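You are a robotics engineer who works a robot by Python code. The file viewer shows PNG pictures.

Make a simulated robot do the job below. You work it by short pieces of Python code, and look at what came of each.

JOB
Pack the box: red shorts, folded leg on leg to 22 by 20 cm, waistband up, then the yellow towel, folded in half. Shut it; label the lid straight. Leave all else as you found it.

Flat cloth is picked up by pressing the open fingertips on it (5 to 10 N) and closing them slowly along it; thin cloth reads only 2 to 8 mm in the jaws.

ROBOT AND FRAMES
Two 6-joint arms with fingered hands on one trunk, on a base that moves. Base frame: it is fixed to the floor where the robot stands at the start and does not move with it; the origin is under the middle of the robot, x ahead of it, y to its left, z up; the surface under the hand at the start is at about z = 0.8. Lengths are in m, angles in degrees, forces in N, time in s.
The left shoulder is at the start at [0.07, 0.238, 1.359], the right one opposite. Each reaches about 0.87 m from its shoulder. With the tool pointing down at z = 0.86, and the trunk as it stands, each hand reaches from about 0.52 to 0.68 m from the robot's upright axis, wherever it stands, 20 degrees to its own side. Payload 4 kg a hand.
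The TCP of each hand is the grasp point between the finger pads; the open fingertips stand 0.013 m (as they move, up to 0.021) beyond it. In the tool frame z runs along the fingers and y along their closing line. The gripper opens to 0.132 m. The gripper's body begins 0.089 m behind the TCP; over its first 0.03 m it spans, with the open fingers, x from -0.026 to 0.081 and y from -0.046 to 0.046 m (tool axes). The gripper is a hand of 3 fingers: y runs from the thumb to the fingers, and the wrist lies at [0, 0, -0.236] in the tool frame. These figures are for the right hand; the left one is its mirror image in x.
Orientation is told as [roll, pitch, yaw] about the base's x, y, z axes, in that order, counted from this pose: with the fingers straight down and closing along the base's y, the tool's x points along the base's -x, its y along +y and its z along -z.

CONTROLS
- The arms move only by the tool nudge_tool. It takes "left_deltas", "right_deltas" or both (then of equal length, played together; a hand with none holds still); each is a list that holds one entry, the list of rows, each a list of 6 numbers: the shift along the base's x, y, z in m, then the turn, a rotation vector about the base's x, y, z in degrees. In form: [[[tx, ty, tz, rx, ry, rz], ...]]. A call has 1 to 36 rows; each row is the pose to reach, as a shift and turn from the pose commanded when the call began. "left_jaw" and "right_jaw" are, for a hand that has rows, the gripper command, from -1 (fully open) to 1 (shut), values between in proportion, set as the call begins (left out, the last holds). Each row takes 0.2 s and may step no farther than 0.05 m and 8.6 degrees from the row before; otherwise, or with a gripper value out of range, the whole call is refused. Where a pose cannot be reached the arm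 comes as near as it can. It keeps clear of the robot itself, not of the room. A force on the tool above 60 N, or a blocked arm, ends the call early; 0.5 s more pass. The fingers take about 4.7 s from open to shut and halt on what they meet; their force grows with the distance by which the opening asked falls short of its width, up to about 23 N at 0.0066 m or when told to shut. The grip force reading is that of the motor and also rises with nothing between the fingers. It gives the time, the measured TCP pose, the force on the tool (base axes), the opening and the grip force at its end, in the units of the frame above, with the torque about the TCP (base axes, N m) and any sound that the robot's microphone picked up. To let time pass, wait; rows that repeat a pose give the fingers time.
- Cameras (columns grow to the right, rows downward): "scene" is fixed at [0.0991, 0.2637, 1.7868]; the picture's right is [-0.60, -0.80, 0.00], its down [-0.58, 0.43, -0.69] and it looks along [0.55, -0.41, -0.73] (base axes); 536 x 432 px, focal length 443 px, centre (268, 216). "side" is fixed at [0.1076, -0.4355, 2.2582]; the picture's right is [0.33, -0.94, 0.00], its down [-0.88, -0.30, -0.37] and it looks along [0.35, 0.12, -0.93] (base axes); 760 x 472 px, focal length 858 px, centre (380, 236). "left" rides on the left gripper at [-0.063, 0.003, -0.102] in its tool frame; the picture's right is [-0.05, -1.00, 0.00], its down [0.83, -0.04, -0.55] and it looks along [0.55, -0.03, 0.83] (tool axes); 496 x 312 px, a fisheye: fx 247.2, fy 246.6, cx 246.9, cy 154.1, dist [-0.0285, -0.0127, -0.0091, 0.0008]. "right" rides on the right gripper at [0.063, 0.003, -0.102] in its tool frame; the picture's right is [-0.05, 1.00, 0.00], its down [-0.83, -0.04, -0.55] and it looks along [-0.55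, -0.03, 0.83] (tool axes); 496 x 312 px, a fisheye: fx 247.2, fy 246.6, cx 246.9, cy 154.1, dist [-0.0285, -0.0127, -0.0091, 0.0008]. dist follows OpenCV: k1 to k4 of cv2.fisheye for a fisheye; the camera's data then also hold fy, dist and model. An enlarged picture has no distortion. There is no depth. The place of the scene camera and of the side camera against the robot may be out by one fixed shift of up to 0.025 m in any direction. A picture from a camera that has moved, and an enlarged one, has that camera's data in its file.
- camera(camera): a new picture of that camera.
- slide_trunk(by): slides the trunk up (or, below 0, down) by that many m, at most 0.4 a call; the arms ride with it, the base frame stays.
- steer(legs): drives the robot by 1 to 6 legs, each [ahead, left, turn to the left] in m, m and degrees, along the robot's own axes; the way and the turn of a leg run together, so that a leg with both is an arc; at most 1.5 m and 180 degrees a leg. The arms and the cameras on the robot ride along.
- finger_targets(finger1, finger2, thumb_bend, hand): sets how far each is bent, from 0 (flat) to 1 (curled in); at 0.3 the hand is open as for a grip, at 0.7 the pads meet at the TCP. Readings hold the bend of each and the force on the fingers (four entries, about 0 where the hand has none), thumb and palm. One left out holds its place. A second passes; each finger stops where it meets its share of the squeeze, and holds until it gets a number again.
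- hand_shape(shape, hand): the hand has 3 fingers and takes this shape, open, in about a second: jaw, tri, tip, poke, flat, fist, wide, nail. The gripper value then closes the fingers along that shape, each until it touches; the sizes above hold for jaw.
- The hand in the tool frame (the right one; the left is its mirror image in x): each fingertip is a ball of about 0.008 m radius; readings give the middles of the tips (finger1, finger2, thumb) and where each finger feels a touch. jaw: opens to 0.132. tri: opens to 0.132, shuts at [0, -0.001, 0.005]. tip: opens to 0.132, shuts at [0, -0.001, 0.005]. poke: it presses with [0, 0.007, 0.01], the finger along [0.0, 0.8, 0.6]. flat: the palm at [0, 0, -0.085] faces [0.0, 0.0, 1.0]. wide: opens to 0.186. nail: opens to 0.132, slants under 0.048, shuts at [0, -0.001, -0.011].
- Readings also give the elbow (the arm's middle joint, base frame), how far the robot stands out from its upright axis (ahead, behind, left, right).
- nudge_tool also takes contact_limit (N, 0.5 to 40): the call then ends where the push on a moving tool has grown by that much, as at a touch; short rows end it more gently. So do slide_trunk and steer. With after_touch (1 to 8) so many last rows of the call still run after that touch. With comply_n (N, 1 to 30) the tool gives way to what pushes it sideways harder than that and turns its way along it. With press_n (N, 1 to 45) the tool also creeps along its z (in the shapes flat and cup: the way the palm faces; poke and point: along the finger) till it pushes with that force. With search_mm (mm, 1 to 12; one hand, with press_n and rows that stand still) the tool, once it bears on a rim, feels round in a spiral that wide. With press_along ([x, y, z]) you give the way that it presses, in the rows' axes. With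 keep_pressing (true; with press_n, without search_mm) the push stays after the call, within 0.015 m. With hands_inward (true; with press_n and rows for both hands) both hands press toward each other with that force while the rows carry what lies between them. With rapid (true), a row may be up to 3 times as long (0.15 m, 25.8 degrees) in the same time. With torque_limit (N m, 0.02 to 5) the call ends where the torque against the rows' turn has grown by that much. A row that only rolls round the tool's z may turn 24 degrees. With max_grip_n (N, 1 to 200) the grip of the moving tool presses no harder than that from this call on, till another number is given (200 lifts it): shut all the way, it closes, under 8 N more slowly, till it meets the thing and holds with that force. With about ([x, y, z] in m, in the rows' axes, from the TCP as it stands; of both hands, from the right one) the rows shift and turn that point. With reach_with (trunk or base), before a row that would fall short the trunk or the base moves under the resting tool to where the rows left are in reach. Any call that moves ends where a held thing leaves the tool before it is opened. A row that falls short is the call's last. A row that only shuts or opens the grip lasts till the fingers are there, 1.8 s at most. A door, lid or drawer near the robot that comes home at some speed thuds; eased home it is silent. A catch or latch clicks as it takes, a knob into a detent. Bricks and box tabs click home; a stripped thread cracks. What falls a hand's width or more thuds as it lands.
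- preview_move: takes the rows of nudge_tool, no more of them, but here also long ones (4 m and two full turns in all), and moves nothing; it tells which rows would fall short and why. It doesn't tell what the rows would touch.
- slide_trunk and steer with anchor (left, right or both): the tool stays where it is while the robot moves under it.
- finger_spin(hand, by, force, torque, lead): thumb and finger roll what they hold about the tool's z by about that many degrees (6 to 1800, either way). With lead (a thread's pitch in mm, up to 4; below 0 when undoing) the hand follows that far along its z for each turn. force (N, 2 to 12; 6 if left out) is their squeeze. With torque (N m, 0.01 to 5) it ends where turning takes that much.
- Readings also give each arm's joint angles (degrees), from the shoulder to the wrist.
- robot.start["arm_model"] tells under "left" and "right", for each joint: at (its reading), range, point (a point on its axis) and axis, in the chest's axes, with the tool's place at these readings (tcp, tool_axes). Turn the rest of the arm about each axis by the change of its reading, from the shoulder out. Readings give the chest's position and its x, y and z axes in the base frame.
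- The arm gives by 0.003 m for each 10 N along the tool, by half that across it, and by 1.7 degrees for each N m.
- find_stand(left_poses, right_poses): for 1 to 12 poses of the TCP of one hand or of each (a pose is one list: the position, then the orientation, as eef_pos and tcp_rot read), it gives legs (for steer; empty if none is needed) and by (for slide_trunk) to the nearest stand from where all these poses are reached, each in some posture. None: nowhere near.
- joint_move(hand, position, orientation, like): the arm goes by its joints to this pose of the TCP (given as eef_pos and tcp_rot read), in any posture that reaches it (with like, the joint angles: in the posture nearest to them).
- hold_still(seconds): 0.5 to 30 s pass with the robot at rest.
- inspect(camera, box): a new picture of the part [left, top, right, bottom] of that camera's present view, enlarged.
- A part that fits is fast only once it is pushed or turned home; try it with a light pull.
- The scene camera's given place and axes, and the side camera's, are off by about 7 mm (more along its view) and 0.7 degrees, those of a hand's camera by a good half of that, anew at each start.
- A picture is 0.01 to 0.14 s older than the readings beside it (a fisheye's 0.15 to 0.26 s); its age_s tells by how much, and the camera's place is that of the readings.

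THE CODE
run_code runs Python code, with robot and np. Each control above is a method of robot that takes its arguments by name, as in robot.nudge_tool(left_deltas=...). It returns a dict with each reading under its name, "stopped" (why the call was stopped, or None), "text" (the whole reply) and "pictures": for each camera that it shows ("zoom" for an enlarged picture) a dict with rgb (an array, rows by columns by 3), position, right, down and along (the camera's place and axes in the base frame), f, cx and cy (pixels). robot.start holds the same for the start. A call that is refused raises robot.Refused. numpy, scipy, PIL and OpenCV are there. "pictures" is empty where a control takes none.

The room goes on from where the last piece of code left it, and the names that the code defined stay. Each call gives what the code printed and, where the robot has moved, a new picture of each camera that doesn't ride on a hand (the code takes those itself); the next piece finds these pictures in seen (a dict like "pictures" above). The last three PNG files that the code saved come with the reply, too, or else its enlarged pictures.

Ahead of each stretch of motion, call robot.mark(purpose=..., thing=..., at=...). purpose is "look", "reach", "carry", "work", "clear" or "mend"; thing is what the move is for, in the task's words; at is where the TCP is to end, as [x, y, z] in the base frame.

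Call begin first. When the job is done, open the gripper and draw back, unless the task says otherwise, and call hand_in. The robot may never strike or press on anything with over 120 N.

Request:
begin()

```text
The code runs in /workdir/runs/start0.
time: 0.0
left_eef_pos: [0.5442, 0.2368, 0.9009]
left_tcp_rot: [0.0, 0.1, 0.0]
left_force: [0.0, 0.0, 0.0]
left_torque: [0.0, 0.0, 0.0]
left_opening: 0.1319
left_finger_force: 0.0
left_shape: jaw
left_bend: [0.3, 0.3, 0.3]
left_finger forces: [0.0, 0.0, 0.0, 0.1, 0.0, 0.0]
left_fingertips: [[-0.0122, 0.074, 0.0053], [0.0123, 0.0741, 0.0056], [0.0004, -0.0747, 0.0043]]
left_joint angles: [24.6, 0.0, 0.0, 81.5, 0.0, -106.0, 90.0]
left_elbow: [0.231, 0.238, 1.08]
right_eef_pos: [0.381, -0.4469, 1.0139]
right_tcp_rot: [0.0, 0.0, 0.0]
right_force: [0.0, 0.0, 0.0]
right_torque: [0.0, 0.0, 0.0]
right_opening: 0.1319
right_finger_force: 0.0
right_shape: jaw
right_bend: [0.3, 0.3, 0.3]
right_finger forces: [0.0, 0.0, 0.0, 0.1, 0.1, 0.1]
right_fingertips: [[0.0115, 0.0737, 0.0046], [-0.0123, 0.0738, 0.0046], [-0.0008, -0.0749, 0.0043]]
right_joint angles: [-16.7, 86.1, 0.0, 116.2, 78.9, -76.7, -63.1]
right_elbow: [0.092, -0.557, 1.33]
trunk travel left (down, up): [-0.805, 0.135]
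robot x, y, heading: [-0.0001, -0.0002, -0.1]
stands out: [0.63, 0.24, 0.32, 0.63]
chest position: [0.003, -0.0014, 1.3588]
chest axes: [[1.0, 0.0, -0.0022], [0.0, 1.0, 0.0011], [0.0022, -0.0011, 1.0]]
at 0 s; pictures: scene, side
```

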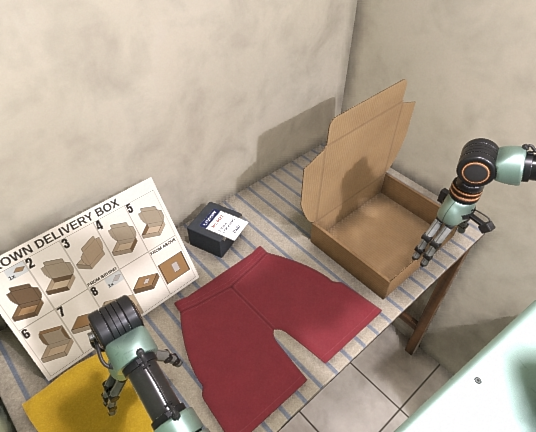

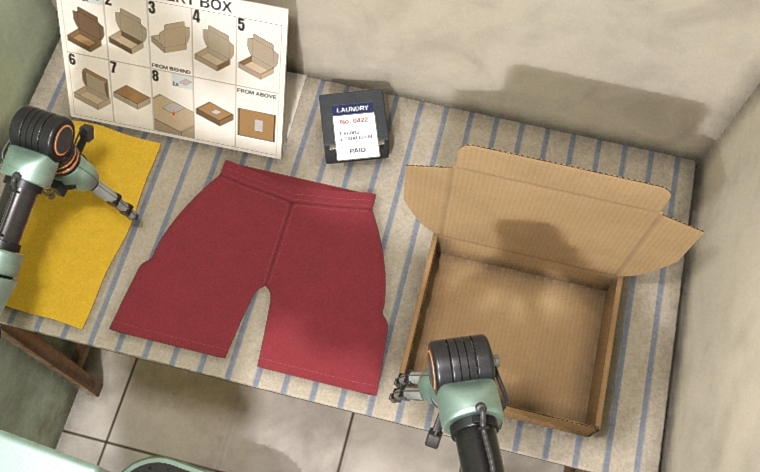

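```python
from PIL import Image
import json
print({k:(v if k not in('pictures','arm_model','text') else '...') for k,v in robot.start.items()})
print(robot.start['arm_model'])
for k,v in robot.start['pictures'].items():
    print(k,{a:b for a,b in v.items() if a!='rgb'})
def zoom(cam,box,name):
    r=robot.inspect(camera=cam,box=box)
    p=r['pictures']['zoom']
    Image.fromarray(p['rgb']).save(name)
    print(name,p['rgb'].shape,{a:b for a,b in p.items() if a!='rgb'})
    return p
z1=zoom('side',[50,0,300,165],'a.png')
z2=zoom('scene',[0,170,210,390],'b.png')
z3=zoom('side',[300,75,410,175],'c.png')
```

```text
{'stopped': None, 'text': '...', 'time': 0.0, 'left_eef_pos': [0.5442, 0.2368, 0.9009], 'left_tcp_rot': [0.0, 0.1, 0.0], 'left_force': [0.0, 0.0, 0.0], 'left_torque': [0.0, 0.0, 0.0], 'left_opening': 0.1319, 'left_finger_force': 0.0, 'left_shape': 'jaw', 'left_bend': [0.3, 0.3, 0.3], 'left_finger forces': [0.0, 0.0, 0.0, 0.1, 0.0, 0.0], 'left_fingertips': [[-0.0122, 0.074, 0.0053], [0.0123, 0.0741, 0.0056], [0.0004, -0.0747, 0.0043]], 'left_joint angles': [24.6, 0.0, 0.0, 81.5, 0.0, -106.0, 90.0], 'left_elbow': [0.231, 0.238, 1.08], 'right_eef_pos': [0.381, -0.4469, 1.0139], 'right_tcp_rot': [0.0, 0.0, 0.0], 'right_force': [0.0, 0.0, 0.0], 'right_torque': [0.0, 0.0, 0.0], 'right_opening': 0.1319, 'right_finger_force': 0.0, 'right_shape': 'jaw', 'right_bend': [0.3, 0.3, 0.3], 'right_finger forces': [0.0, 0.0, 0.0, 0.1, 0.1, 0.1], 'right_fingertips': [[0.0115, 0.0737, 0.0046], [-0.0123, 0.0738, 0.0046], [-0.0008, -0.0749, 0.0043]], 'right_joint angles': [-16.7, 86.1, 0.0, 116.2, 78.9, -76.7, -63.1], 'right_elbow': [0.092, -0.557, 1.33], 'trunk travel left (down, up)': [-0.805, 0.135], 'robot x, y, heading': [-0.0001, -0.0002, -0.1], 'stands out': [0.63, 0.24, 0.32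, 0.63], 'chest position': [0.003, -0.0014, 1.3588], 'chest axes': [[1.0, 0.0, -0.0022], [0.0, 1.0, 0.0011], [0.0022, -0.0011, 1.0]], 'pictures': '...', 'arm_model': '...'}
{'left': {'at': [24.58, 0.02, 0.0, 81.47, 0.03, -106.0, 90.01], 'range': [[-66.0, 170.0], [-23.0, 147.0], [0.0, 0.0], [2.0, 144.0], [-164.0, 164.0], [-115.0, 115.0], [-172.0, 172.0]], 'point': [[0.067, 0.1693, 0.0004], [0.067, 0.2391, 0.0003], [0.1072, 0.239, -0.087], [0.2281, 0.2389, -0.2784], [0.3334, 0.2389, -0.279], [0.5395, 0.239, -0.2192], [0.5396, 0.2389, -0.2742]], 'axis': [[0.0, -1.0, 0.0011], [0.9085, 0.0004, 0.4179], [0.0, 0.0, 0.0], [0.0001, -1.0, 0.0007], [-0.9604, -0.0003, -0.2785], [0.0, -1.0, 0.0013], [-0.003, 0.0013, 1.0]], 'slides': [False, False, False, False, False, False, False], 'tcp': [0.5402, 0.2387, -0.4556], 'tool_axes': [[-1.0, -0.0002, -0.003], [-0.0002, 1.0, -0.0013], [0.003, -0.0013, -1.0]]}, 'right': {'at': [-16.69, 86.11, 0.0, 116.18, 78.91, -76.74, -63.13], 'range': [[-66.0, 170.0], [-23.0, 147.0], [0.0, 0.0], [2.0, 144.0], [-164.0, 164.0], [-115.0, 115.0], [-172.0, 172.0]], 'point': [[0.067, -0.1664, 0.0008], [0.067, -0.2362, 0.0008], [0.0651, -0.3322, -0.0053], [0.0895, -0.5561, -0.0282], [0.1893, -0.5384, -0.0567], [0.3757, -0.4441, -0.1055], [0.3759, -0.4442, -0.1605]], 'axis': [[0.0, -1.0, 0.0011], [-0.9585, 0.0003, 0.285], [0.0, 0.0, 0.0], [0.2844, -0.0668, 0.9564], [0.8687, 0.4399, -0.2276], [0.4526, -0.8917, 0.0042], [0.0036, -0.0028, -1.0]], 'slides': [False, False, False, False, False, False, False], 'tcp': [0.3765, -0.4448, -0.3418], 'tool_axes': [[-1.0, -0.0008, -0.0036], [-0.0008, 1.0, -0.0028], [0.0036, -0.0028, -1.0]]}}
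scene {'position': array([0.0991, 0.2637, 1.7868]), 'right': array([-0.5965, -0.8026,  0.    ]), 'down': array([-0.5828,  0.4332, -0.6875]), 'along': array([ 0.5518, -0.4101, -0.7262]), 'f': 442.6, 'cx': 268.0, 'cy': 216.0, 'age_s': 0.074}
right {'position': array([ 0.3181, -0.4437,  1.1157]), 'right': array([ 0.0506,  0.9987, -0.0012]), 'down': array([ 0.831 , -0.0414,  0.5547]), 'along': array([ 0.554 , -0.0291, -0.832 ]), 'f': 247.2, 'cx': 246.9, 'cy': 154.1, 'fy': 246.6, 'dist': array([-0.0285, -0.0127, -0.0091,  0.0008]), 'model': 'fisheye', 'age_s': 0.24}
left {'position': array([0.6072, 0.2393, 1.0029]), 'right': array([ 5.270e-02, -9.986e-01, -4.000e-04]), 'down': array([-0.8298, -0.044 ,  0.5563]), 'along': array([-0.5555, -0.029 , -0.831 ]), 'f': 247.2, 'cx': 246.9, 'cy': 154.1, 'fy': 246.6, 'dist': array([-0.0285, -0.0127, -0.0091,  0.0008]), 'model': 'fisheye', 'age_s': 0.227}
side {'position': array([ 0.1076, -0.4355,  2.2582]), 'right': array([ 0.3288, -0.9444,  0.    ]), 'down': array([-0.8755, -0.3049, -0.3749]), 'along': array([ 0.354 ,  0.1233, -0.9271]), 'f': 857.6, 'cx': 380.0, 'cy': 236.0, 'age_s': 0.103}
a.png (472, 760, 3) {'position': array([ 0.1076, -0.4355,  2.2582]), 'right': array([ 0.3288, -0.9444,  0.    ]), 'down': array([-0.8755, -0.3049, -0.3749]), 'along': array([ 0.354 ,  0.1233, -0.9271]), 'f': 2453.2, 'cx': 966.4, 'cy': 675.1, 'age_s': 0.103}
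b.png (432, 536, 3) {'position': array([0.0991, 0.2637, 1.7868]), 'right': array([-0.5965, -0.8026,  0.    ]), 'down': array([-0.5828,  0.4332, -0.6875]), 'along': array([ 0.5518, -0.4101, -0.7262]), 'f': 869.2, 'cx': 526.3, 'cy': 90.3, 'age_s': 0.074}
c.png (472, 760, 3) {'position': array([ 0.1076, -0.4355,  2.2582]), 'right': array([ 0.3288, -0.9444,  0.    ]), 'down': array([-0.8755, -0.3049, -0.3749]), 'along': array([ 0.354 ,  0.1233, -0.9271]), 'f': 4047.8, 'cx': 498.0, 'cy': 759.9, 'age_s': 0.103}
at 0 s; pictures: a.png, b.png, c.png
```

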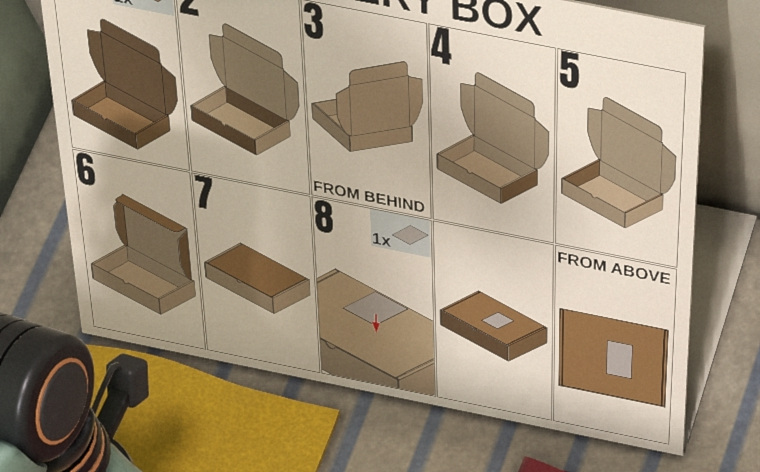

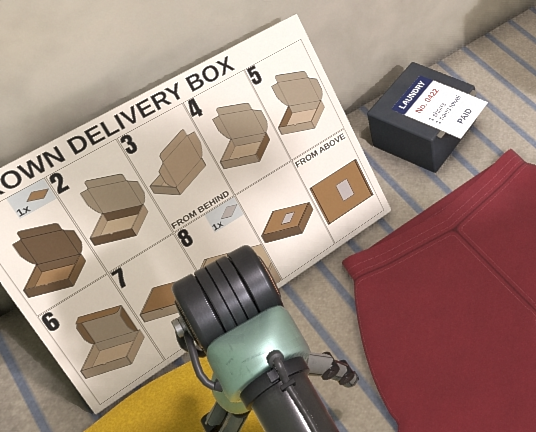

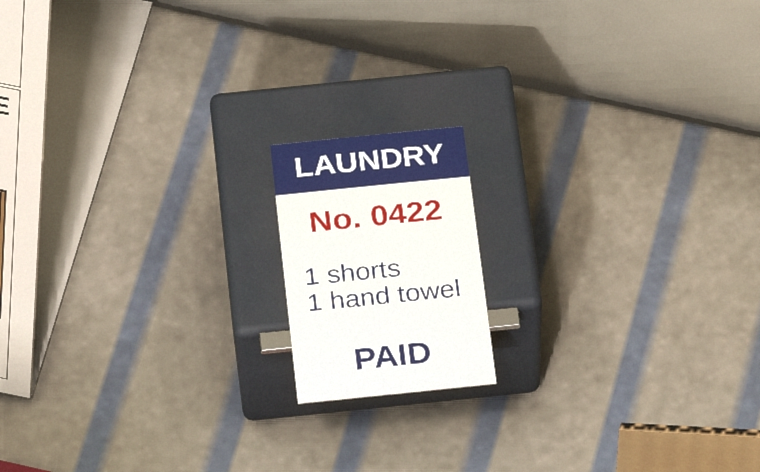

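```python
z1=zoom('side',[60,35,180,135],'a.png')
z2=zoom('side',[160,40,290,150],'b.png')
z3=zoom('side',[390,130,720,450],'c.png')
```

```text
a.png (472, 760, 3) {'position': array([ 0.1076, -0.4355,  2.2582]), 'right': array([ 0.3288, -0.9444,  0.    ]), 'down': array([-0.8755, -0.3049, -0.3749]), 'along': array([ 0.354 ,  0.1233, -0.9271]), 'f': 4047.8, 'cx': 1607.2, 'cy': 948.7, 'age_s': 0.103}
b.png (472, 760, 3) {'position': array([ 0.1076, -0.4355,  2.2582]), 'right': array([ 0.3288, -0.9444,  0.    ]), 'down': array([-0.8755, -0.3049, -0.3749]), 'along': array([ 0.354 ,  0.1233, -0.9271]), 'f': 3679.8, 'cx': 1045.1, 'cy': 841.0, 'age_s': 0.103}
c.png (472, 760, 3) {'position': array([ 0.1076, -0.4355,  2.2582]), 'right': array([ 0.3288, -0.9444,  0.    ]), 'down': array([-0.8755, -0.3049, -0.3749]), 'along': array([ 0.354 ,  0.1233, -0.9271]), 'f': 1264.9, 'cx': 199.5, 'cy': 156.4, 'age_s': 0.103}
at 0 s; pictures: a.png, b.png, c.png
```

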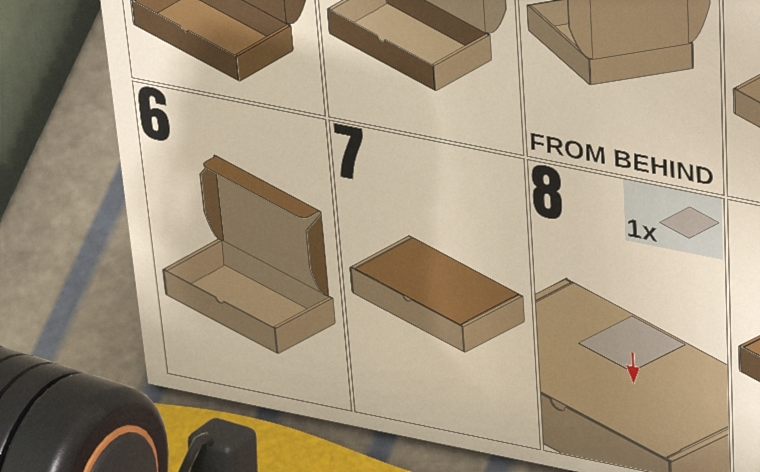

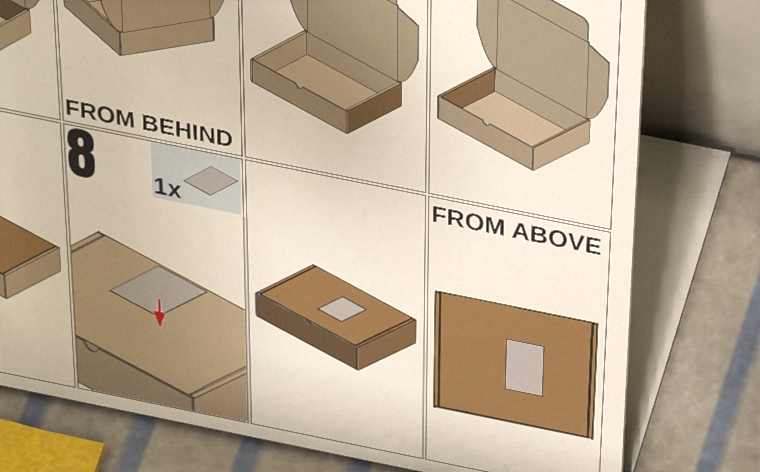

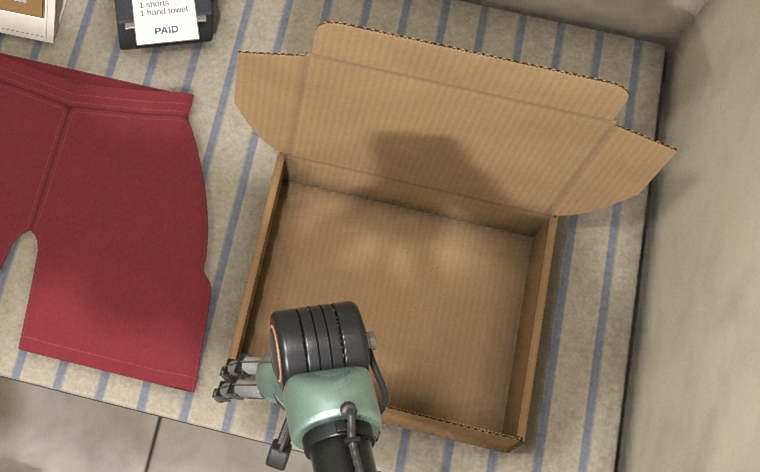

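```python
z1=zoom('scene',[280,70,470,310],'a.png')
def cam(c,name=None):
    r=robot.camera(camera=c); p=r['pictures'][c]
    if name: Image.fromarray(p['rgb']).save(name)
    return p
pl=cam('left','b.png'); pr=cam('right','c.png')
```

```text
a.png (432, 536, 3) {'position': array([0.0991, 0.2637, 1.7868]), 'right': array([-0.5965, -0.8026,  0.    ]), 'down': array([-0.5828,  0.4332, -0.6875]), 'along': array([ 0.5518, -0.4101, -0.7262]), 'f': 796.8, 'cx': 75.4, 'cy': 262.8, 'age_s': 0.074}
at 0 s; pictures: a.png, b.png, c.png
```

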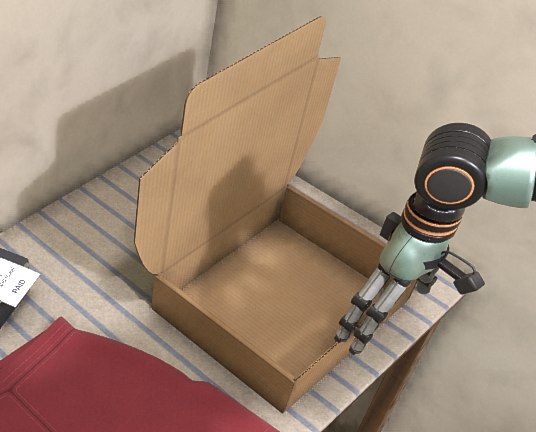

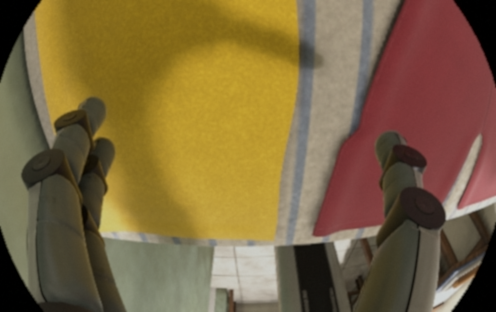

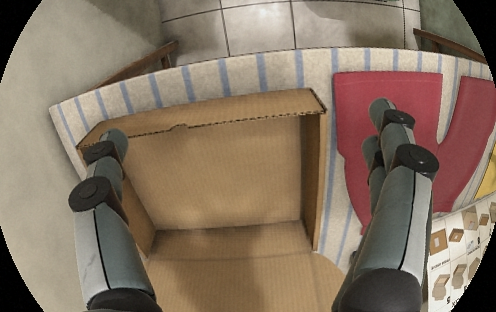

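```python
import cv2
from scipy.spatial.transform import Rotation as Rot
def proj(p,P):
    P=np.asarray(P,float); d=P-p['position']
    x=d@p['right']; y=d@p['down']; z=d@p['along']
    if p.get('model')=='fisheye':
        r=np.hypot(x,y); th=np.arctan2(r,z); k=p['dist']
        td=th*(1+k[0]*th**2+k[1]*th**4+k[2]*th**6+k[3]*th**8)
        s=td/np.maximum(r,1e-9)
        return np.stack([p['cx']+p['f']*x*s,p['cy']+p['fy']*y*s],-1)
    return np.stack([p['cx']+p['f']*x/z,p['cy']+p['f']*y/z],-1)
def ray(p,u,v):
    if p.get('model')=='fisheye':
        a=(u-p['cx'])/p['f']; b=(v-p['cy'])/p['fy']; td=np.hypot(a,b); k=p['dist']; th=td
        for i in range(30): th=td/(1+k[0]*th**2+k[1]*th**4+k[2]*th**6+k[3]*th**8)
        s=np.sin(th)/max(td,1e-9)
        d=a*s*p['right']+b*s*p['down']+np.cos(th)*p['along']
    else:
        d=(u-p['cx'])/p['f']*p['right']+(v-p['cy'])/p['f']*p['down']+p['along']
    return d/np.linalg.norm(d)
def onz(p,u,v,z):
    d=ray(p,u,v); t=(z-p['position'][2])/d[2]; return p['position']+t*d
def tri(*obs):
    A=np.zeros((3,3)); b=np.zeros(3)
    for p,u,v in obs:
        d=ray(p,u,v); M=np.eye(3)-np.outer(d,d); A+=M; b+=M@p['position']
    X=np.linalg.solve(A,b)
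    return X,[float(np.linalg.norm(np.cross(X-p['position'],ray(p,u,v)))) for p,u,v in obs]
def ortho(p,z,xr,yr,res=0.001,grid=0.05,name=None):
    xs=np.arange(xr[1],xr[0],-res); ys=np.arange(yr[1],yr[0],-res)
    X,Y=np.meshgrid(xs,ys,indexing='ij')
    uv=proj(p,np.stack([X,Y,np.full_like(X,z)],-1)).astype(np.float32)
    im=cv2.remap(p['rgb'],uv[...,0]-0.5,uv[...,1]-0.5,cv2.INTER_CUBIC)
    if grid:
        ov=im.copy()
        for x in np.arange(np.ceil(xr[0]/grid)*grid,xr[1],grid):
            r=int(round((xr[1]-x)/res)); cv2.line(ov,(0,r),(im.shape[1],r),(0,255,255),1)
        for y in np.arange(np.ceil(yr[0]/grid)*grid,yr[1],grid):
            c=int(round((yr[1]-y)/res)); cv2.line(ov,(c,0),(c,im.shape[0]),(0,255,255),1)
        im=cv2.addWeighted(im,0.7,ov,0.3,0)
        for x in np.arange(np.ceil(xr[0]/grid)*grid,xr[1],grid):
            r=int(round((xr[1]-x)/res)); cv2.putText(im,'%.2f'%x,(0,r-2),0,0.38,(0,255,255),1)
        for y in np.arange(np.ceil(yr[0]/grid)*grid,yr[1],grid):
            c=int(round((yr[1]-y)/res)); cv2.putText(im,'%.2f'%y,(c+1,10),0,0.35,(0,255,255),1)
    if name: Image.fromarray(im).save(name)
    return im
S0=robot.start['pictures']['side']; C0=robot.start['pictures']['scene']
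ortho(S0,0.8,(0.25,1.0),(-0.9,0.5),0.00125,name='a.png')
ortho(C0,0.8,(0.25,1.0),(-0.9,0.5),0.00125,name='b.png')
pairs={'waistL':((226,160.5),(175.5,304)),'waistR':((375,194),(260,246.5)),'hemRR':((377,394),(381,310.5)),'hemRin':((258,365.5),(327,362.5)),'hemLin':((226,357),(307,380.5)),'crotch':((265,286),(276,329)),
'boxFL':((398,380),(384,298))}
for k,(a,b) in pairs.items(): print(k,tri((S0,*a),(C0,*b)))
```

```text
waistL (array([0.71776047, 0.08530266, 0.81679792]), [0.010333384523928573, 0.010333384523928674])
waistR (array([ 0.74988407, -0.20159539,  0.80545043]), [0.010563176528403667, 0.010563176528403924])
hemRR (array([ 0.39990145, -0.3299983 ,  0.79597363]), [0.011107905028823693, 0.011107905028823431])
hemRin (array([ 0.37577152, -0.12110451,  0.80725326]), [0.010038055650449679, 0.010038055650449728])
hemLin (array([ 0.37369771, -0.06022378,  0.79617539]), [0.010383222715983112, 0.010383222715983163])
crotch (array([ 0.51298423, -0.07785608,  0.81019951]), [0.010368424593135146, 0.010368424593135224])
boxFL (array([ 0.42571718, -0.35800867,  0.80462889]), [0.004046631584315446, 0.004046631584315415])
at 0 s; pictures: a.png, b.png
```

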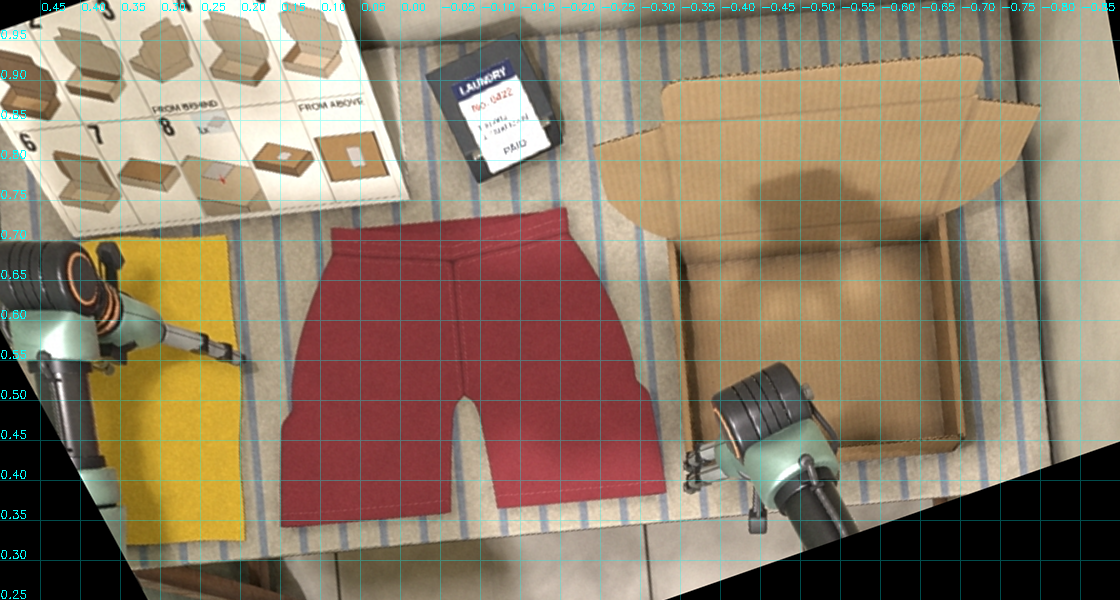

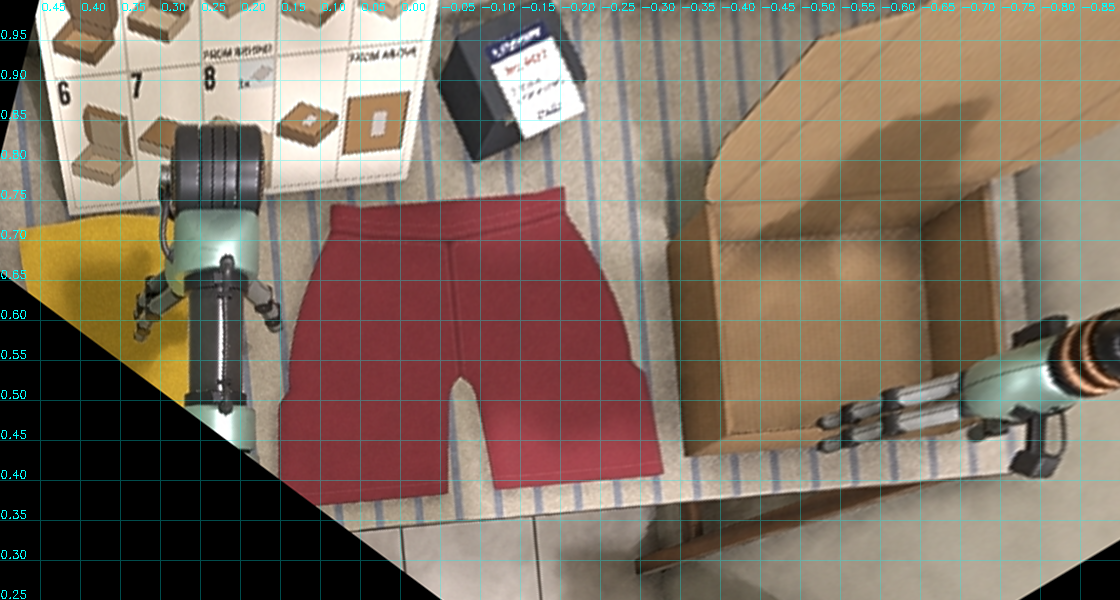

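```python
ortho(pl,0.8,(0.25,1.0),(-0.4,0.6),0.00125,name='a.png')
ortho(pr,0.8,(0.25,1.0),(-0.9,0.1),0.00125,name='b.png')
R0=np.diag([-1.,1,-1])
def Rtool(rpy): return Rot.from_euler('xyz',rpy,degrees=True).as_matrix()@R0
def tips(r,h):
    return np.array(r[h+'_eef_pos'])+np.array(r[h+'_fingertips'])@Rtool(r[h+'_tcp_rot']).T
zs=[]
for c,box in [('side',[105,190,165,240]),('side',[375,360,435,410]),('scene',[395,230,455,280]),('scene',[85,370,200,432])]:
    p=robot.inspect(camera=c,box=box)['pictures']['zoom']; im=p['rgb'].copy()
    for h in('left','right'):
        for t in tips(robot.start,h):
            u,v=proj(p,t); 
            if abs(u)<2000 and abs(v)<2000: cv2.circle(im,(int(u),int(v)),int(0.008*p['f']/((t-p['position'])@p['along'])),(0,255,0),1)
    zs.append((p,im))
Image.fromarray(np.vstack([np.hstack([zs[0][1],zs[1][1]]),np.pad(np.hstack([zs[2][1],zs[3][1]]),((0,0),(0,448),(0,0)))])).save('c.png')
print(tips(robot.start,'left'),tips(robot.start,'right'))
```

```text
[[0.55639073 0.3108     0.89557872]
 [0.53189024 0.3109     0.89532148]
 [0.5437925  0.1621     0.8966007 ]] [[ 0.3695 -0.3732  1.0093]
 [ 0.3933 -0.3731  1.0093]
 [ 0.3818 -0.5218  1.0096]]
at 0 s; pictures: a.png, b.png, c.png
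```

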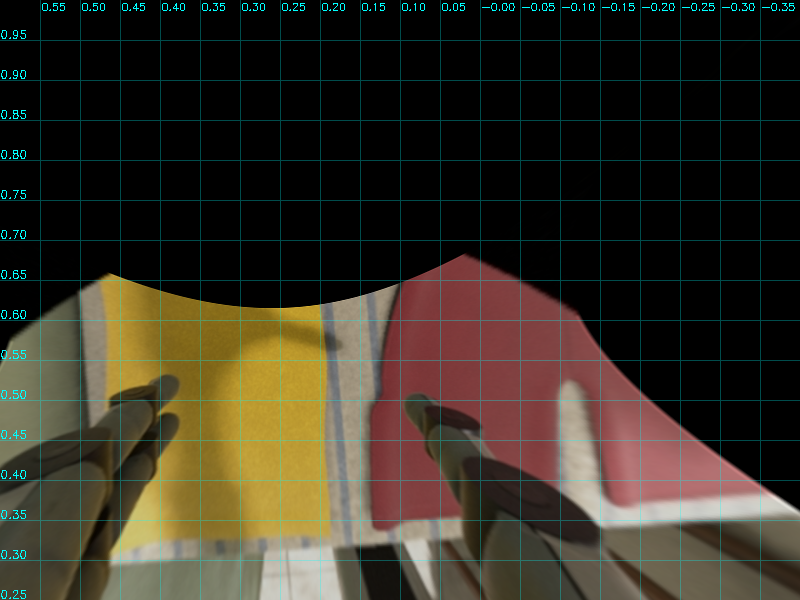

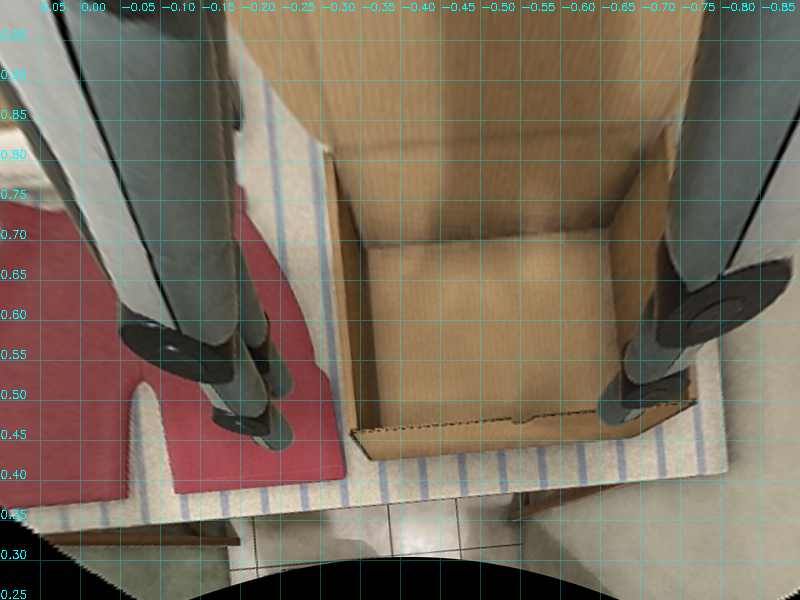

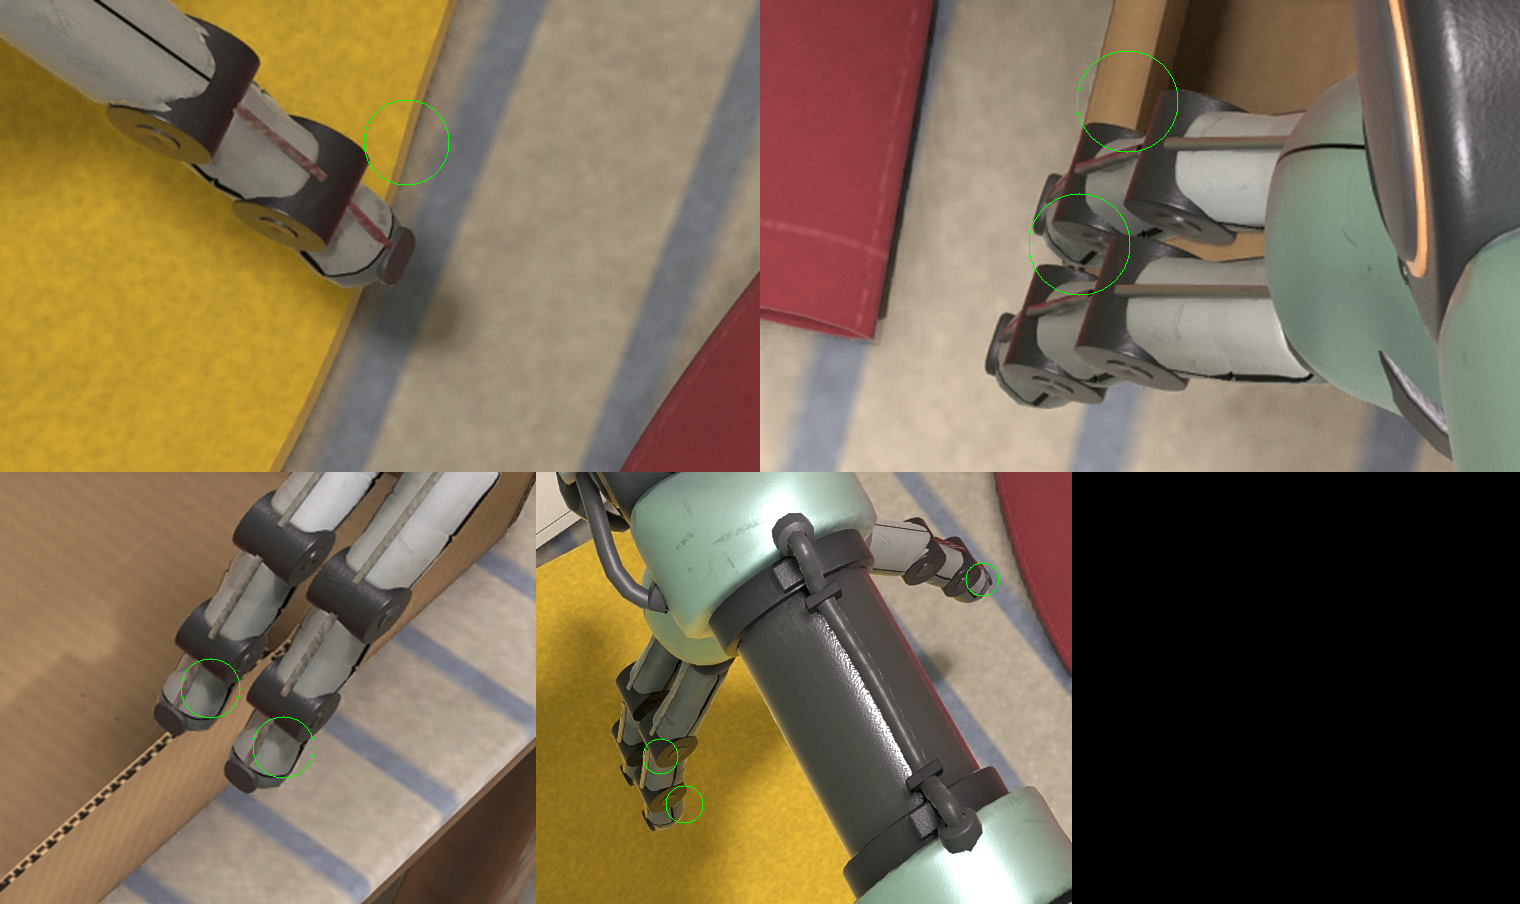

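```python
SZ={'side':(760,472),'scene':(536,432)}
def mosaic(c,n=3,box=None):
    W,H=SZ[c]; base=robot.camera(camera=c)['pictures'][c]
    out=cv2.resize(base['rgb'],(W*n,H*n),interpolation=cv2.INTER_CUBIC)
    P=dict(base); P['f']=base['f']*n; P['cx']=base['cx']*n; P['cy']=base['cy']*n
    for i in range(n):
        for j in range(n):
            b=[W*i/n,H*j/n,W*(i+1)/n,H*(j+1)/n]
            if box is not None and (b[2]<box[0] or b[0]>box[2] or b[3]<box[1] or b[1]>box[3]): continue
            z=robot.inspect(camera=c,box=b)['pictures']['zoom']
            s=P['f']/z['f']
            M=np.array([[s,0,P['cx']-s*z['cx']+0.5*s-0.5],[0,s,P['cy']-s*z['cy']+0.5*s-0.5]])
            w=cv2.warpAffine(z['rgb'],M,(W*n,H*n),flags=cv2.INTER_LINEAR,borderMode=cv2.BORDER_REPLICATE)
            out[H*j:H*(j+1),W*i:W*(i+1)]=w[H*j:H*(j+1),W*i:W*(i+1)]
    P['rgb']=out
    return P
MS=mosaic('side',4); MC=mosaic('scene',4)
def crops(p,pts,R=40,k=4,cols=5,name=None,labels=None):
    tiles=[]
    for i,(u,v) in enumerate(pts):
        M=np.array([[k,0,k*(R-u)+0.5*k-0.5],[0,k,k*(R-v)+0.5*k-0.5]])
        t=cv2.warpAffine(p['rgb'],M,(2*R*k,2*R*k),flags=cv2.INTER_CUBIC)
        c=R*k
        for d in(-1,1):
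            cv2.line(t,(c+d*4,c),(c+d*14,c),(0,255,0),1); cv2.line(t,(c,c+d*4),(c,c+d*14),(0,255,0),1)
        cv2.putText(t,'%s %.0f,%.0f'%(labels[i] if labels else i,u,v),(2,14),0,0.45,(0,255,255),1)
        t[-1]=255;t[:,-1]=255
        tiles.append(t)
    while len(tiles)%cols: tiles.append(np.zeros_like(tiles[0]))
    im=np.vstack([np.hstack(tiles[i:i+cols]) for i in range(0,len(tiles),cols)])
    if name: Image.fromarray(im).save(name)
    return im
LS={'waistL':(226,160.5),'waistR':(375,194),'hemRR':(377,394),'hemRin':(258,365.5),'hemLin':(226,357),'hemLL':(110,328),'crotch':(265,286),'towFR':(160.5,143),'towNR':(82.5,328),'labBL':(337,161),'labBR':(379,156.5),'labTL':(331.5,105.5),'labTR':(372.5,102),'boxFRtop':(601,429),'boxHL':(435.5,234),'boxHR':(622,277),'earL':(405,166),'earR':(703.5,232),'tabFR':(695,161),'sheetBR':(281,158)}
crops(MS,[(u*4,v*4) for u,v in LS.values()],R=35,k=4,labels=list(LS),name='a.png')
LC={'waistL':(175.5,304),'waistR':(260,246.5),'hemRR':(381,310.5),'hemRin':(327,362.5),'hemLin':(307,380.5),'crotch':(276,329),'labBL':(235,241),'labBR':(250,222),'labTL':(201,225),'labTR':(217,207),'boxFLbot':(384,298),'boxFLtop':(390,281),'boxHL':(313,222),'boxHR':(387,174),'earL':(304,168),'earR':(415,101),'sheetBR':(199,278),'towFL':(23,404),'tabNR':(486,232),'boxBLbot':(311,241)}
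crops(MC,[(u*4,v*4) for u,v in LC.values()],R=35,k=4,labels=list(LC),name='b.png')
```

```text
at 0 s; pictures: a.png, b.png
```

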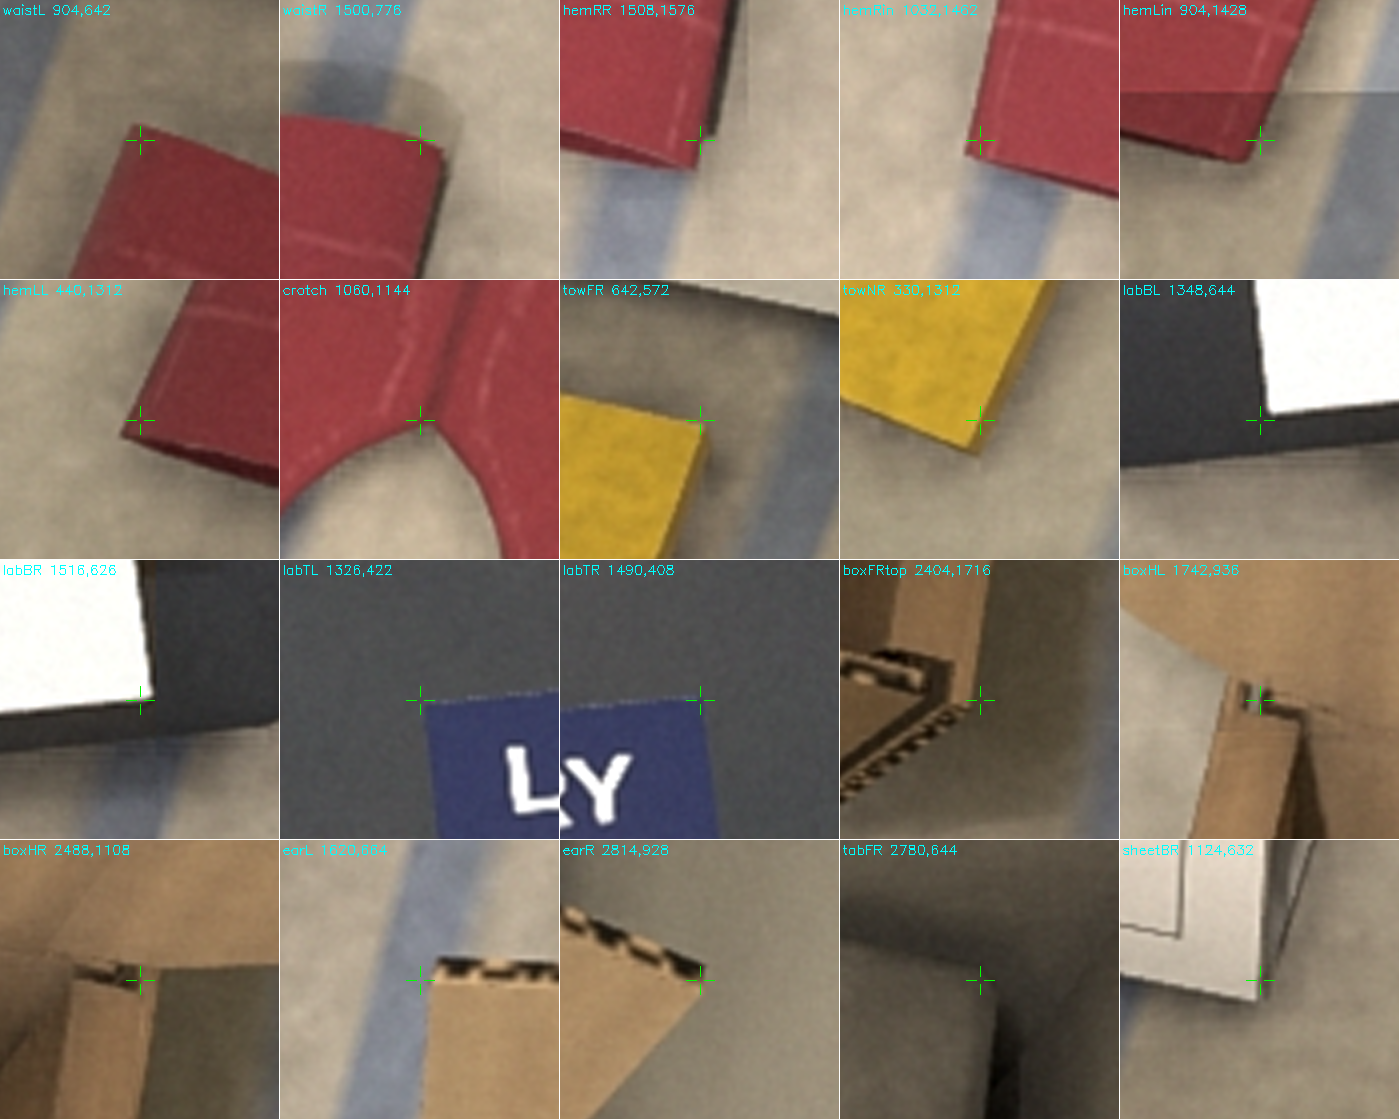

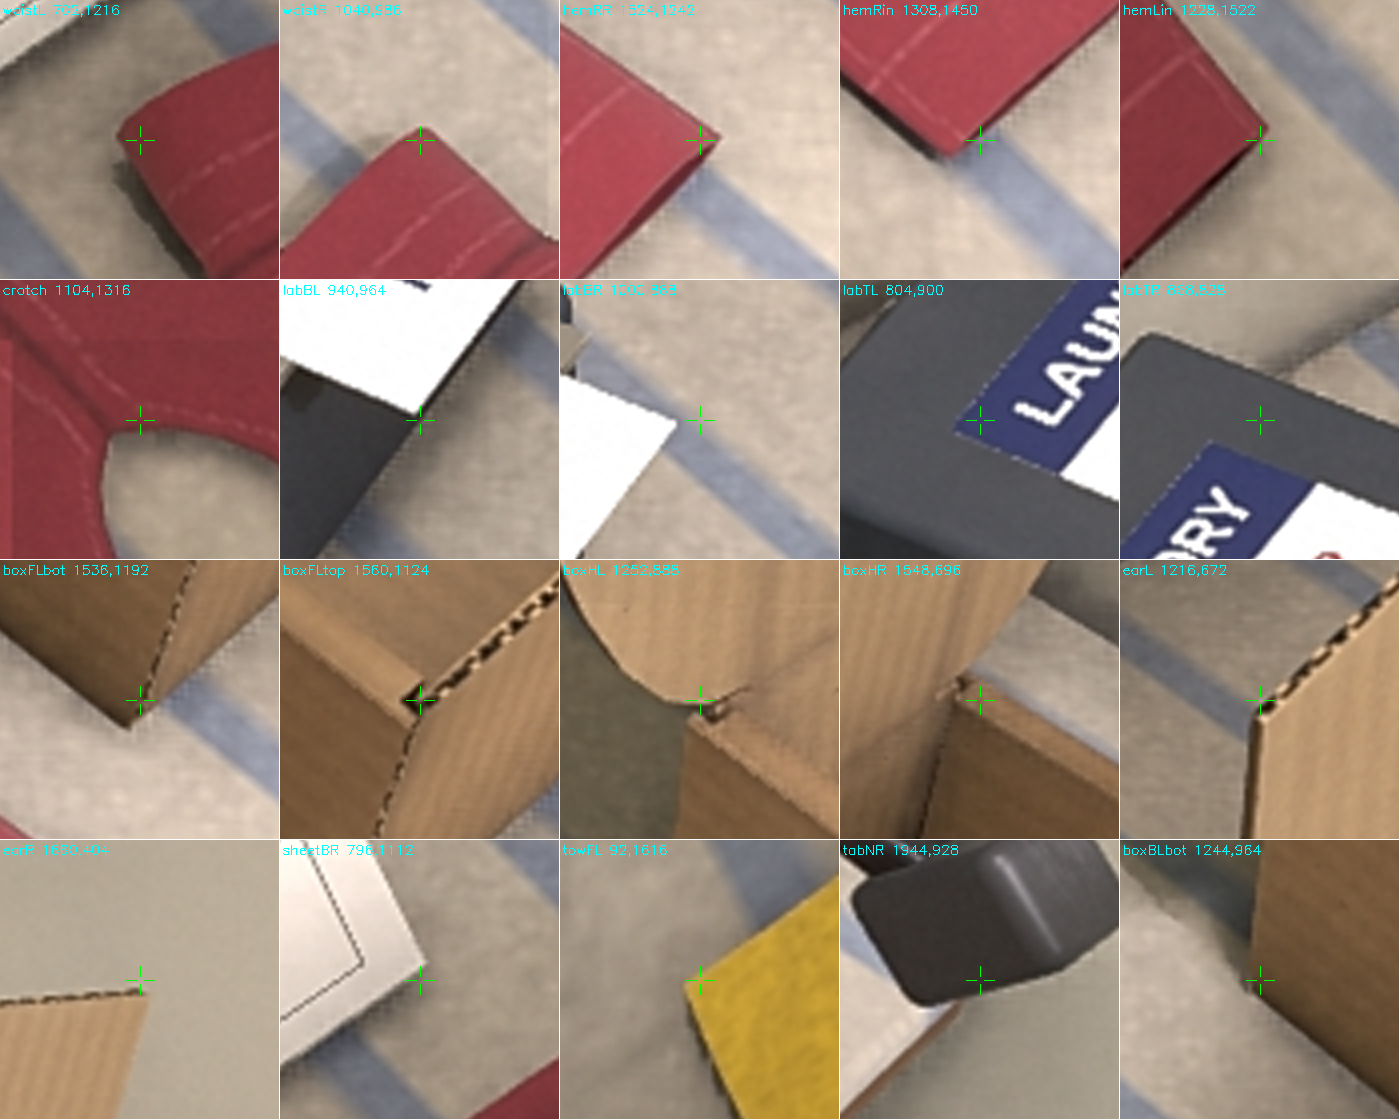

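```python
OS={'waistL':(902.5,638),'waistR':(1506.2,779),'hemRR':(1507,1583.2),'hemRin':(1028.3,1465.5),'hemLin':(900.5,1433.5),'hemLL':(435.2,1315.8),'crotch':(1063,1145.8),'towFR':(643,573.5),'towNR':(328,1319),'labBL':(1350,642.5),'labBR':(1519.2,625.2),'labTL':(1327.2,422.8),'labTR':(1490.8,407),'earL':(1623.2,664),'earR':(2815,928),'sheetBR':(1123.2,637.5),'boxHRin':(2471.2,1108),'boxFRtop':(2402,1716)}
OC={'waistL':(696.2,1214.8),'waistR':(1040.8,982.5),'hemRR':(1529.2,1241.2),'hemRin':(1300,1454.5),'hemLin':(1230,1518.8),'crotch':(1096.5,1319.5),'labBL':(939,963),'labBR':(994.2,888.8),'labTL':(797.2,902.8),'labTR':(855.8,833),'earL':(1216.5,676.2),'earR':(1662.2,408.2),'sheetBR':(797.8,1107.5),'boxHRin':(1541.8,696.8),'boxFLbot':(1533.5,1199.2),'boxFLtop':(1560,1127.8)}
zr=zoom('right',[290,40,496,170],'a.png')
zl=zoom('left',[250,130,496,285],'b.png')
zr2=zoom('right',[40,70,240,196],'c.png')
```

```text
a.png (496, 496, 3) {'position': array([ 0.3181, -0.4437,  1.1157]), 'right': array([ 0.0506,  0.9987, -0.0012]), 'down': array([ 0.831 , -0.0414,  0.5547]), 'along': array([ 0.554 , -0.0291, -0.832 ]), 'f': 219.1, 'cx': 25.9, 'cy': 469.7, 'age_s': 0.24}
b.png (496, 496, 3) {'position': array([0.6072, 0.2393, 1.0029]), 'right': array([ 5.270e-02, -9.986e-01, -4.000e-04]), 'down': array([-0.8298, -0.044 ,  0.5563]), 'along': array([-0.5555, -0.029 , -0.831 ]), 'f': 213.3, 'cx': 38.5, 'cy': 38.5, 'age_s': 0.227}
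c.png (496, 496, 3) {'position': array([ 0.3181, -0.4437,  1.1157]), 'right': array([ 0.0506,  0.9987, -0.0012]), 'down': array([ 0.831 , -0.0414,  0.5547]), 'along': array([ 0.554 , -0.0291, -0.832 ]), 'f': 397.6, 'cx': 506.9, 'cy': 302.9, 'age_s': 0.24}
at 0 s; pictures: a.png, b.png, c.png
```

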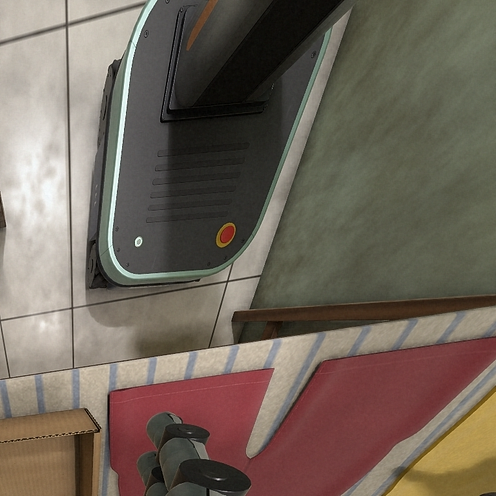

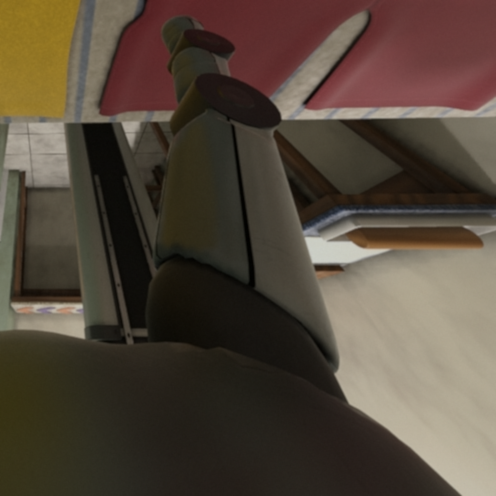

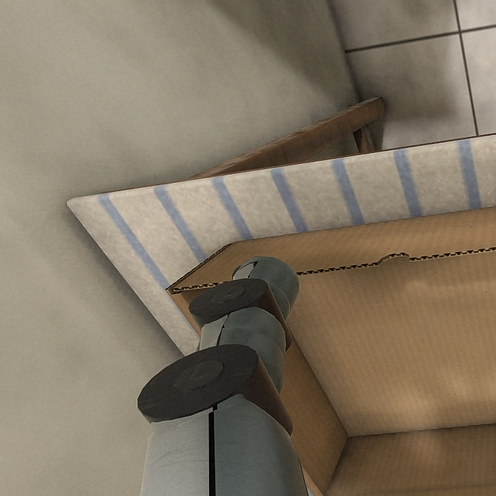

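```python
from scipy.optimize import least_squares
OR={'hemRR':(109.5,392),'hemRin':(274,368.5),'hemLin':(321,360),'crotch':(250,459),'boxFLbot':(84,408),'boxFLtop':(100,431)}
OR2={'boxFRtop':(167,291)}
OL={'hemLL':(102,113),'towNR':(65,116),'crotch':(369,11),'hemRin':(305,107)}
def adj(p,x):
    q=dict(p); Rm=Rot.from_rotvec(x[3:6]).as_matrix()
    q['position']=p['position']+x[:3]
    A=np.stack([p['right'],p['down'],p['along']],1); U,_,Vt=np.linalg.svd(A); A=U@Vt
    for i,k in enumerate(('right','down','along')): q[k]=Rm@A[:,i]
    return q
tl=tips(robot.start,'left'); tr=tips(robot.start,'right')
tipobs=[(0,zs[0][0],tl[2],(358,243)),(0,zs[1][0],tr[0],(283,358)),(0,zs[1][0],tr[1],(327,217)),(1,zs[2][0],tr[1],(191,228)),(1,zs[2][0],tr[0],(261,284)),(1,zs[3][0],tl[2],(436,113)),(1,zs[3][0],tl[1],(128,341))]
obs=[(0,MS,OS,1.2),(1,MC,OC,1.2),(2,zr,OR,1.2),(2,zr2,OR2,2),(3,zl,OL,1.5)]
names=sorted(set(k for o in obs for k in o[2]))
X0=[]
for n in names:
    ob=[(o[1],*o[2][n]) for o in obs if n in o[2]]
    X0.append(tri(*ob)[0] if len(ob)>1 else onz(*ob[0],0.803))
flat=['hemRR','hemRin','hemLin','hemLL','crotch','towFR','towNR','waistL','waistR','sheetBR','boxFLbot']
def res(v):
    c=v[:24].reshape(4,6); zt=v[24]; X=v[25:].reshape(-1,3); r=[]
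    for ci,p,O,s in obs:
        q=adj(p,c[ci])
        for n,uv in O.items(): r+=list((proj(q,X[names.index(n)])-uv)/s)
    for ci,p,t,uv in tipobs: r+=list((proj(adj(p,c[ci]),t)-uv)/8)
    for ci in(0,1): r+=list(c[ci,:3]/0.015)+list(c[ci,3:]/np.radians(0.5))
    for ci in(2,3): r+=list(c[ci,:3]/0.003)+list(c[ci,3:]/np.radians(0.3))
    for n in flat: r.append((X[names.index(n),2]-zt-(0 if n in('sheetBR','boxFLbot') else 0.003))/0.002)
    r.append((zt-0.8)/0.02)
    return np.array(r)
sol=least_squares(res,np.r_[np.zeros(24),0.8,np.ravel(X0)],loss='soft_l1')
np.set_printoptions(precision=4,suppress=True,linewidth=160)
CC=sol.x[:24].reshape(4,6); print(CC[:,:3],np.degrees(CC[:,3:]),sol.x[24]); LM=dict(zip(names,sol.x[25:].reshape(-1,3)))
for n in names: print(n,LM[n])
print(np.round(sol.fun,1))
```

```text
[[ 0.0098 -0.     -0.0047]
 [ 0.0014 -0.0032  0.0015]
 [ 0.0014  0.0008  0.0011]
 [-0.0047  0.003  -0.0087]] [[ 0.0514 -0.435  -0.1623]
 [-0.2359  0.2418  0.054 ]
 [ 0.1852 -0.0653 -0.1204]
 [ 0.3346  0.0382 -0.2336]] 0.8039822346357117
boxFLbot [ 0.4264 -0.3625  0.8029]
boxFLtop [ 0.4261 -0.3629  0.8831]
boxFRtop [ 0.4566 -0.6918  0.8764]
boxHRin [ 0.7171 -0.6599  0.876 ]
crotch [ 0.5252 -0.0813  0.805 ]
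earL [ 0.6839 -0.2827  1.1104]
earR [ 0.7257 -0.7248  1.1057]
hemLL [0.362  0.1466 0.8087]
hemLin [ 0.3802 -0.0651  0.8064]
hemRR [ 0.4041 -0.3333  0.8084]
hemRin [ 0.3852 -0.1224  0.8069]
labBL [ 0.7708 -0.1313  0.8741]
labBR [ 0.8045 -0.2004  0.8736]
labTL [ 0.8746 -0.082   0.8745]
labTR [ 0.9078 -0.1508  0.8743]
sheetBR [ 0.7712 -0.0134  0.8046]
towFR [0.7271 0.2152 0.807 ]
towNR [0.346  0.1917 0.8054]
waistL [0.7344 0.0834 0.8095]
waistR [ 0.7601 -0.2094  0.8067]
[ 0.4  0.4 -0.1 -0.9 -0.  -0.2  0.   0.   0.2  0.4  0.1  0.1 -0.7 -0.3 -0.   0.  -0.2 -0.1  0.   0.2 -0.  -0.1  0.   0.3 -0.  -0.1 -0.  -0.2 -0.   0.3  0.1
 -0.1  0.  -0.  -0.  -0.  -0.9  0.1  1.3  0.7  0.1  0.5 -0.1 -0.2 -0.2  0.1  1.  -1.  -0.3 -0.2  0.1  0.1 -0.4 -0.3  0.1  0.1  0.2  0.2 -0.4 -0.4 -0.   0.3
  0.   0.   0.2 -0.1 -0.1 -0.2 -0.8  0.3 -0.1 -0.2  0.6  1.2 -0.2 -0.4  0.6  0.2  0.  -0.4 -0.  -0.  -0.6 -0.4  0.9  0.3 -0.3 -0.1 -0.3  0.4 -0.5  0.1 -0.1
  0.2  0.4 -0.3 -0.4  0.4  0.   0.8 -0.5 -0.1  0.4 -0.6  0.7 -0.  -0.3  0.1 -0.9 -0.3  0.1 -0.2  0.1 -0.5  0.5  0.1  0.5  0.3  0.4  0.6 -0.2 -0.4 -1.6  1.
 -2.9  1.1  0.1 -0.8  0.7 -0.1 -0.3  0.9 -1.   0.  -0.8  1.3 -0.1  0.3 -0.6  0.2]
at 0 s; pictures: none, as the robot has not moved
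```

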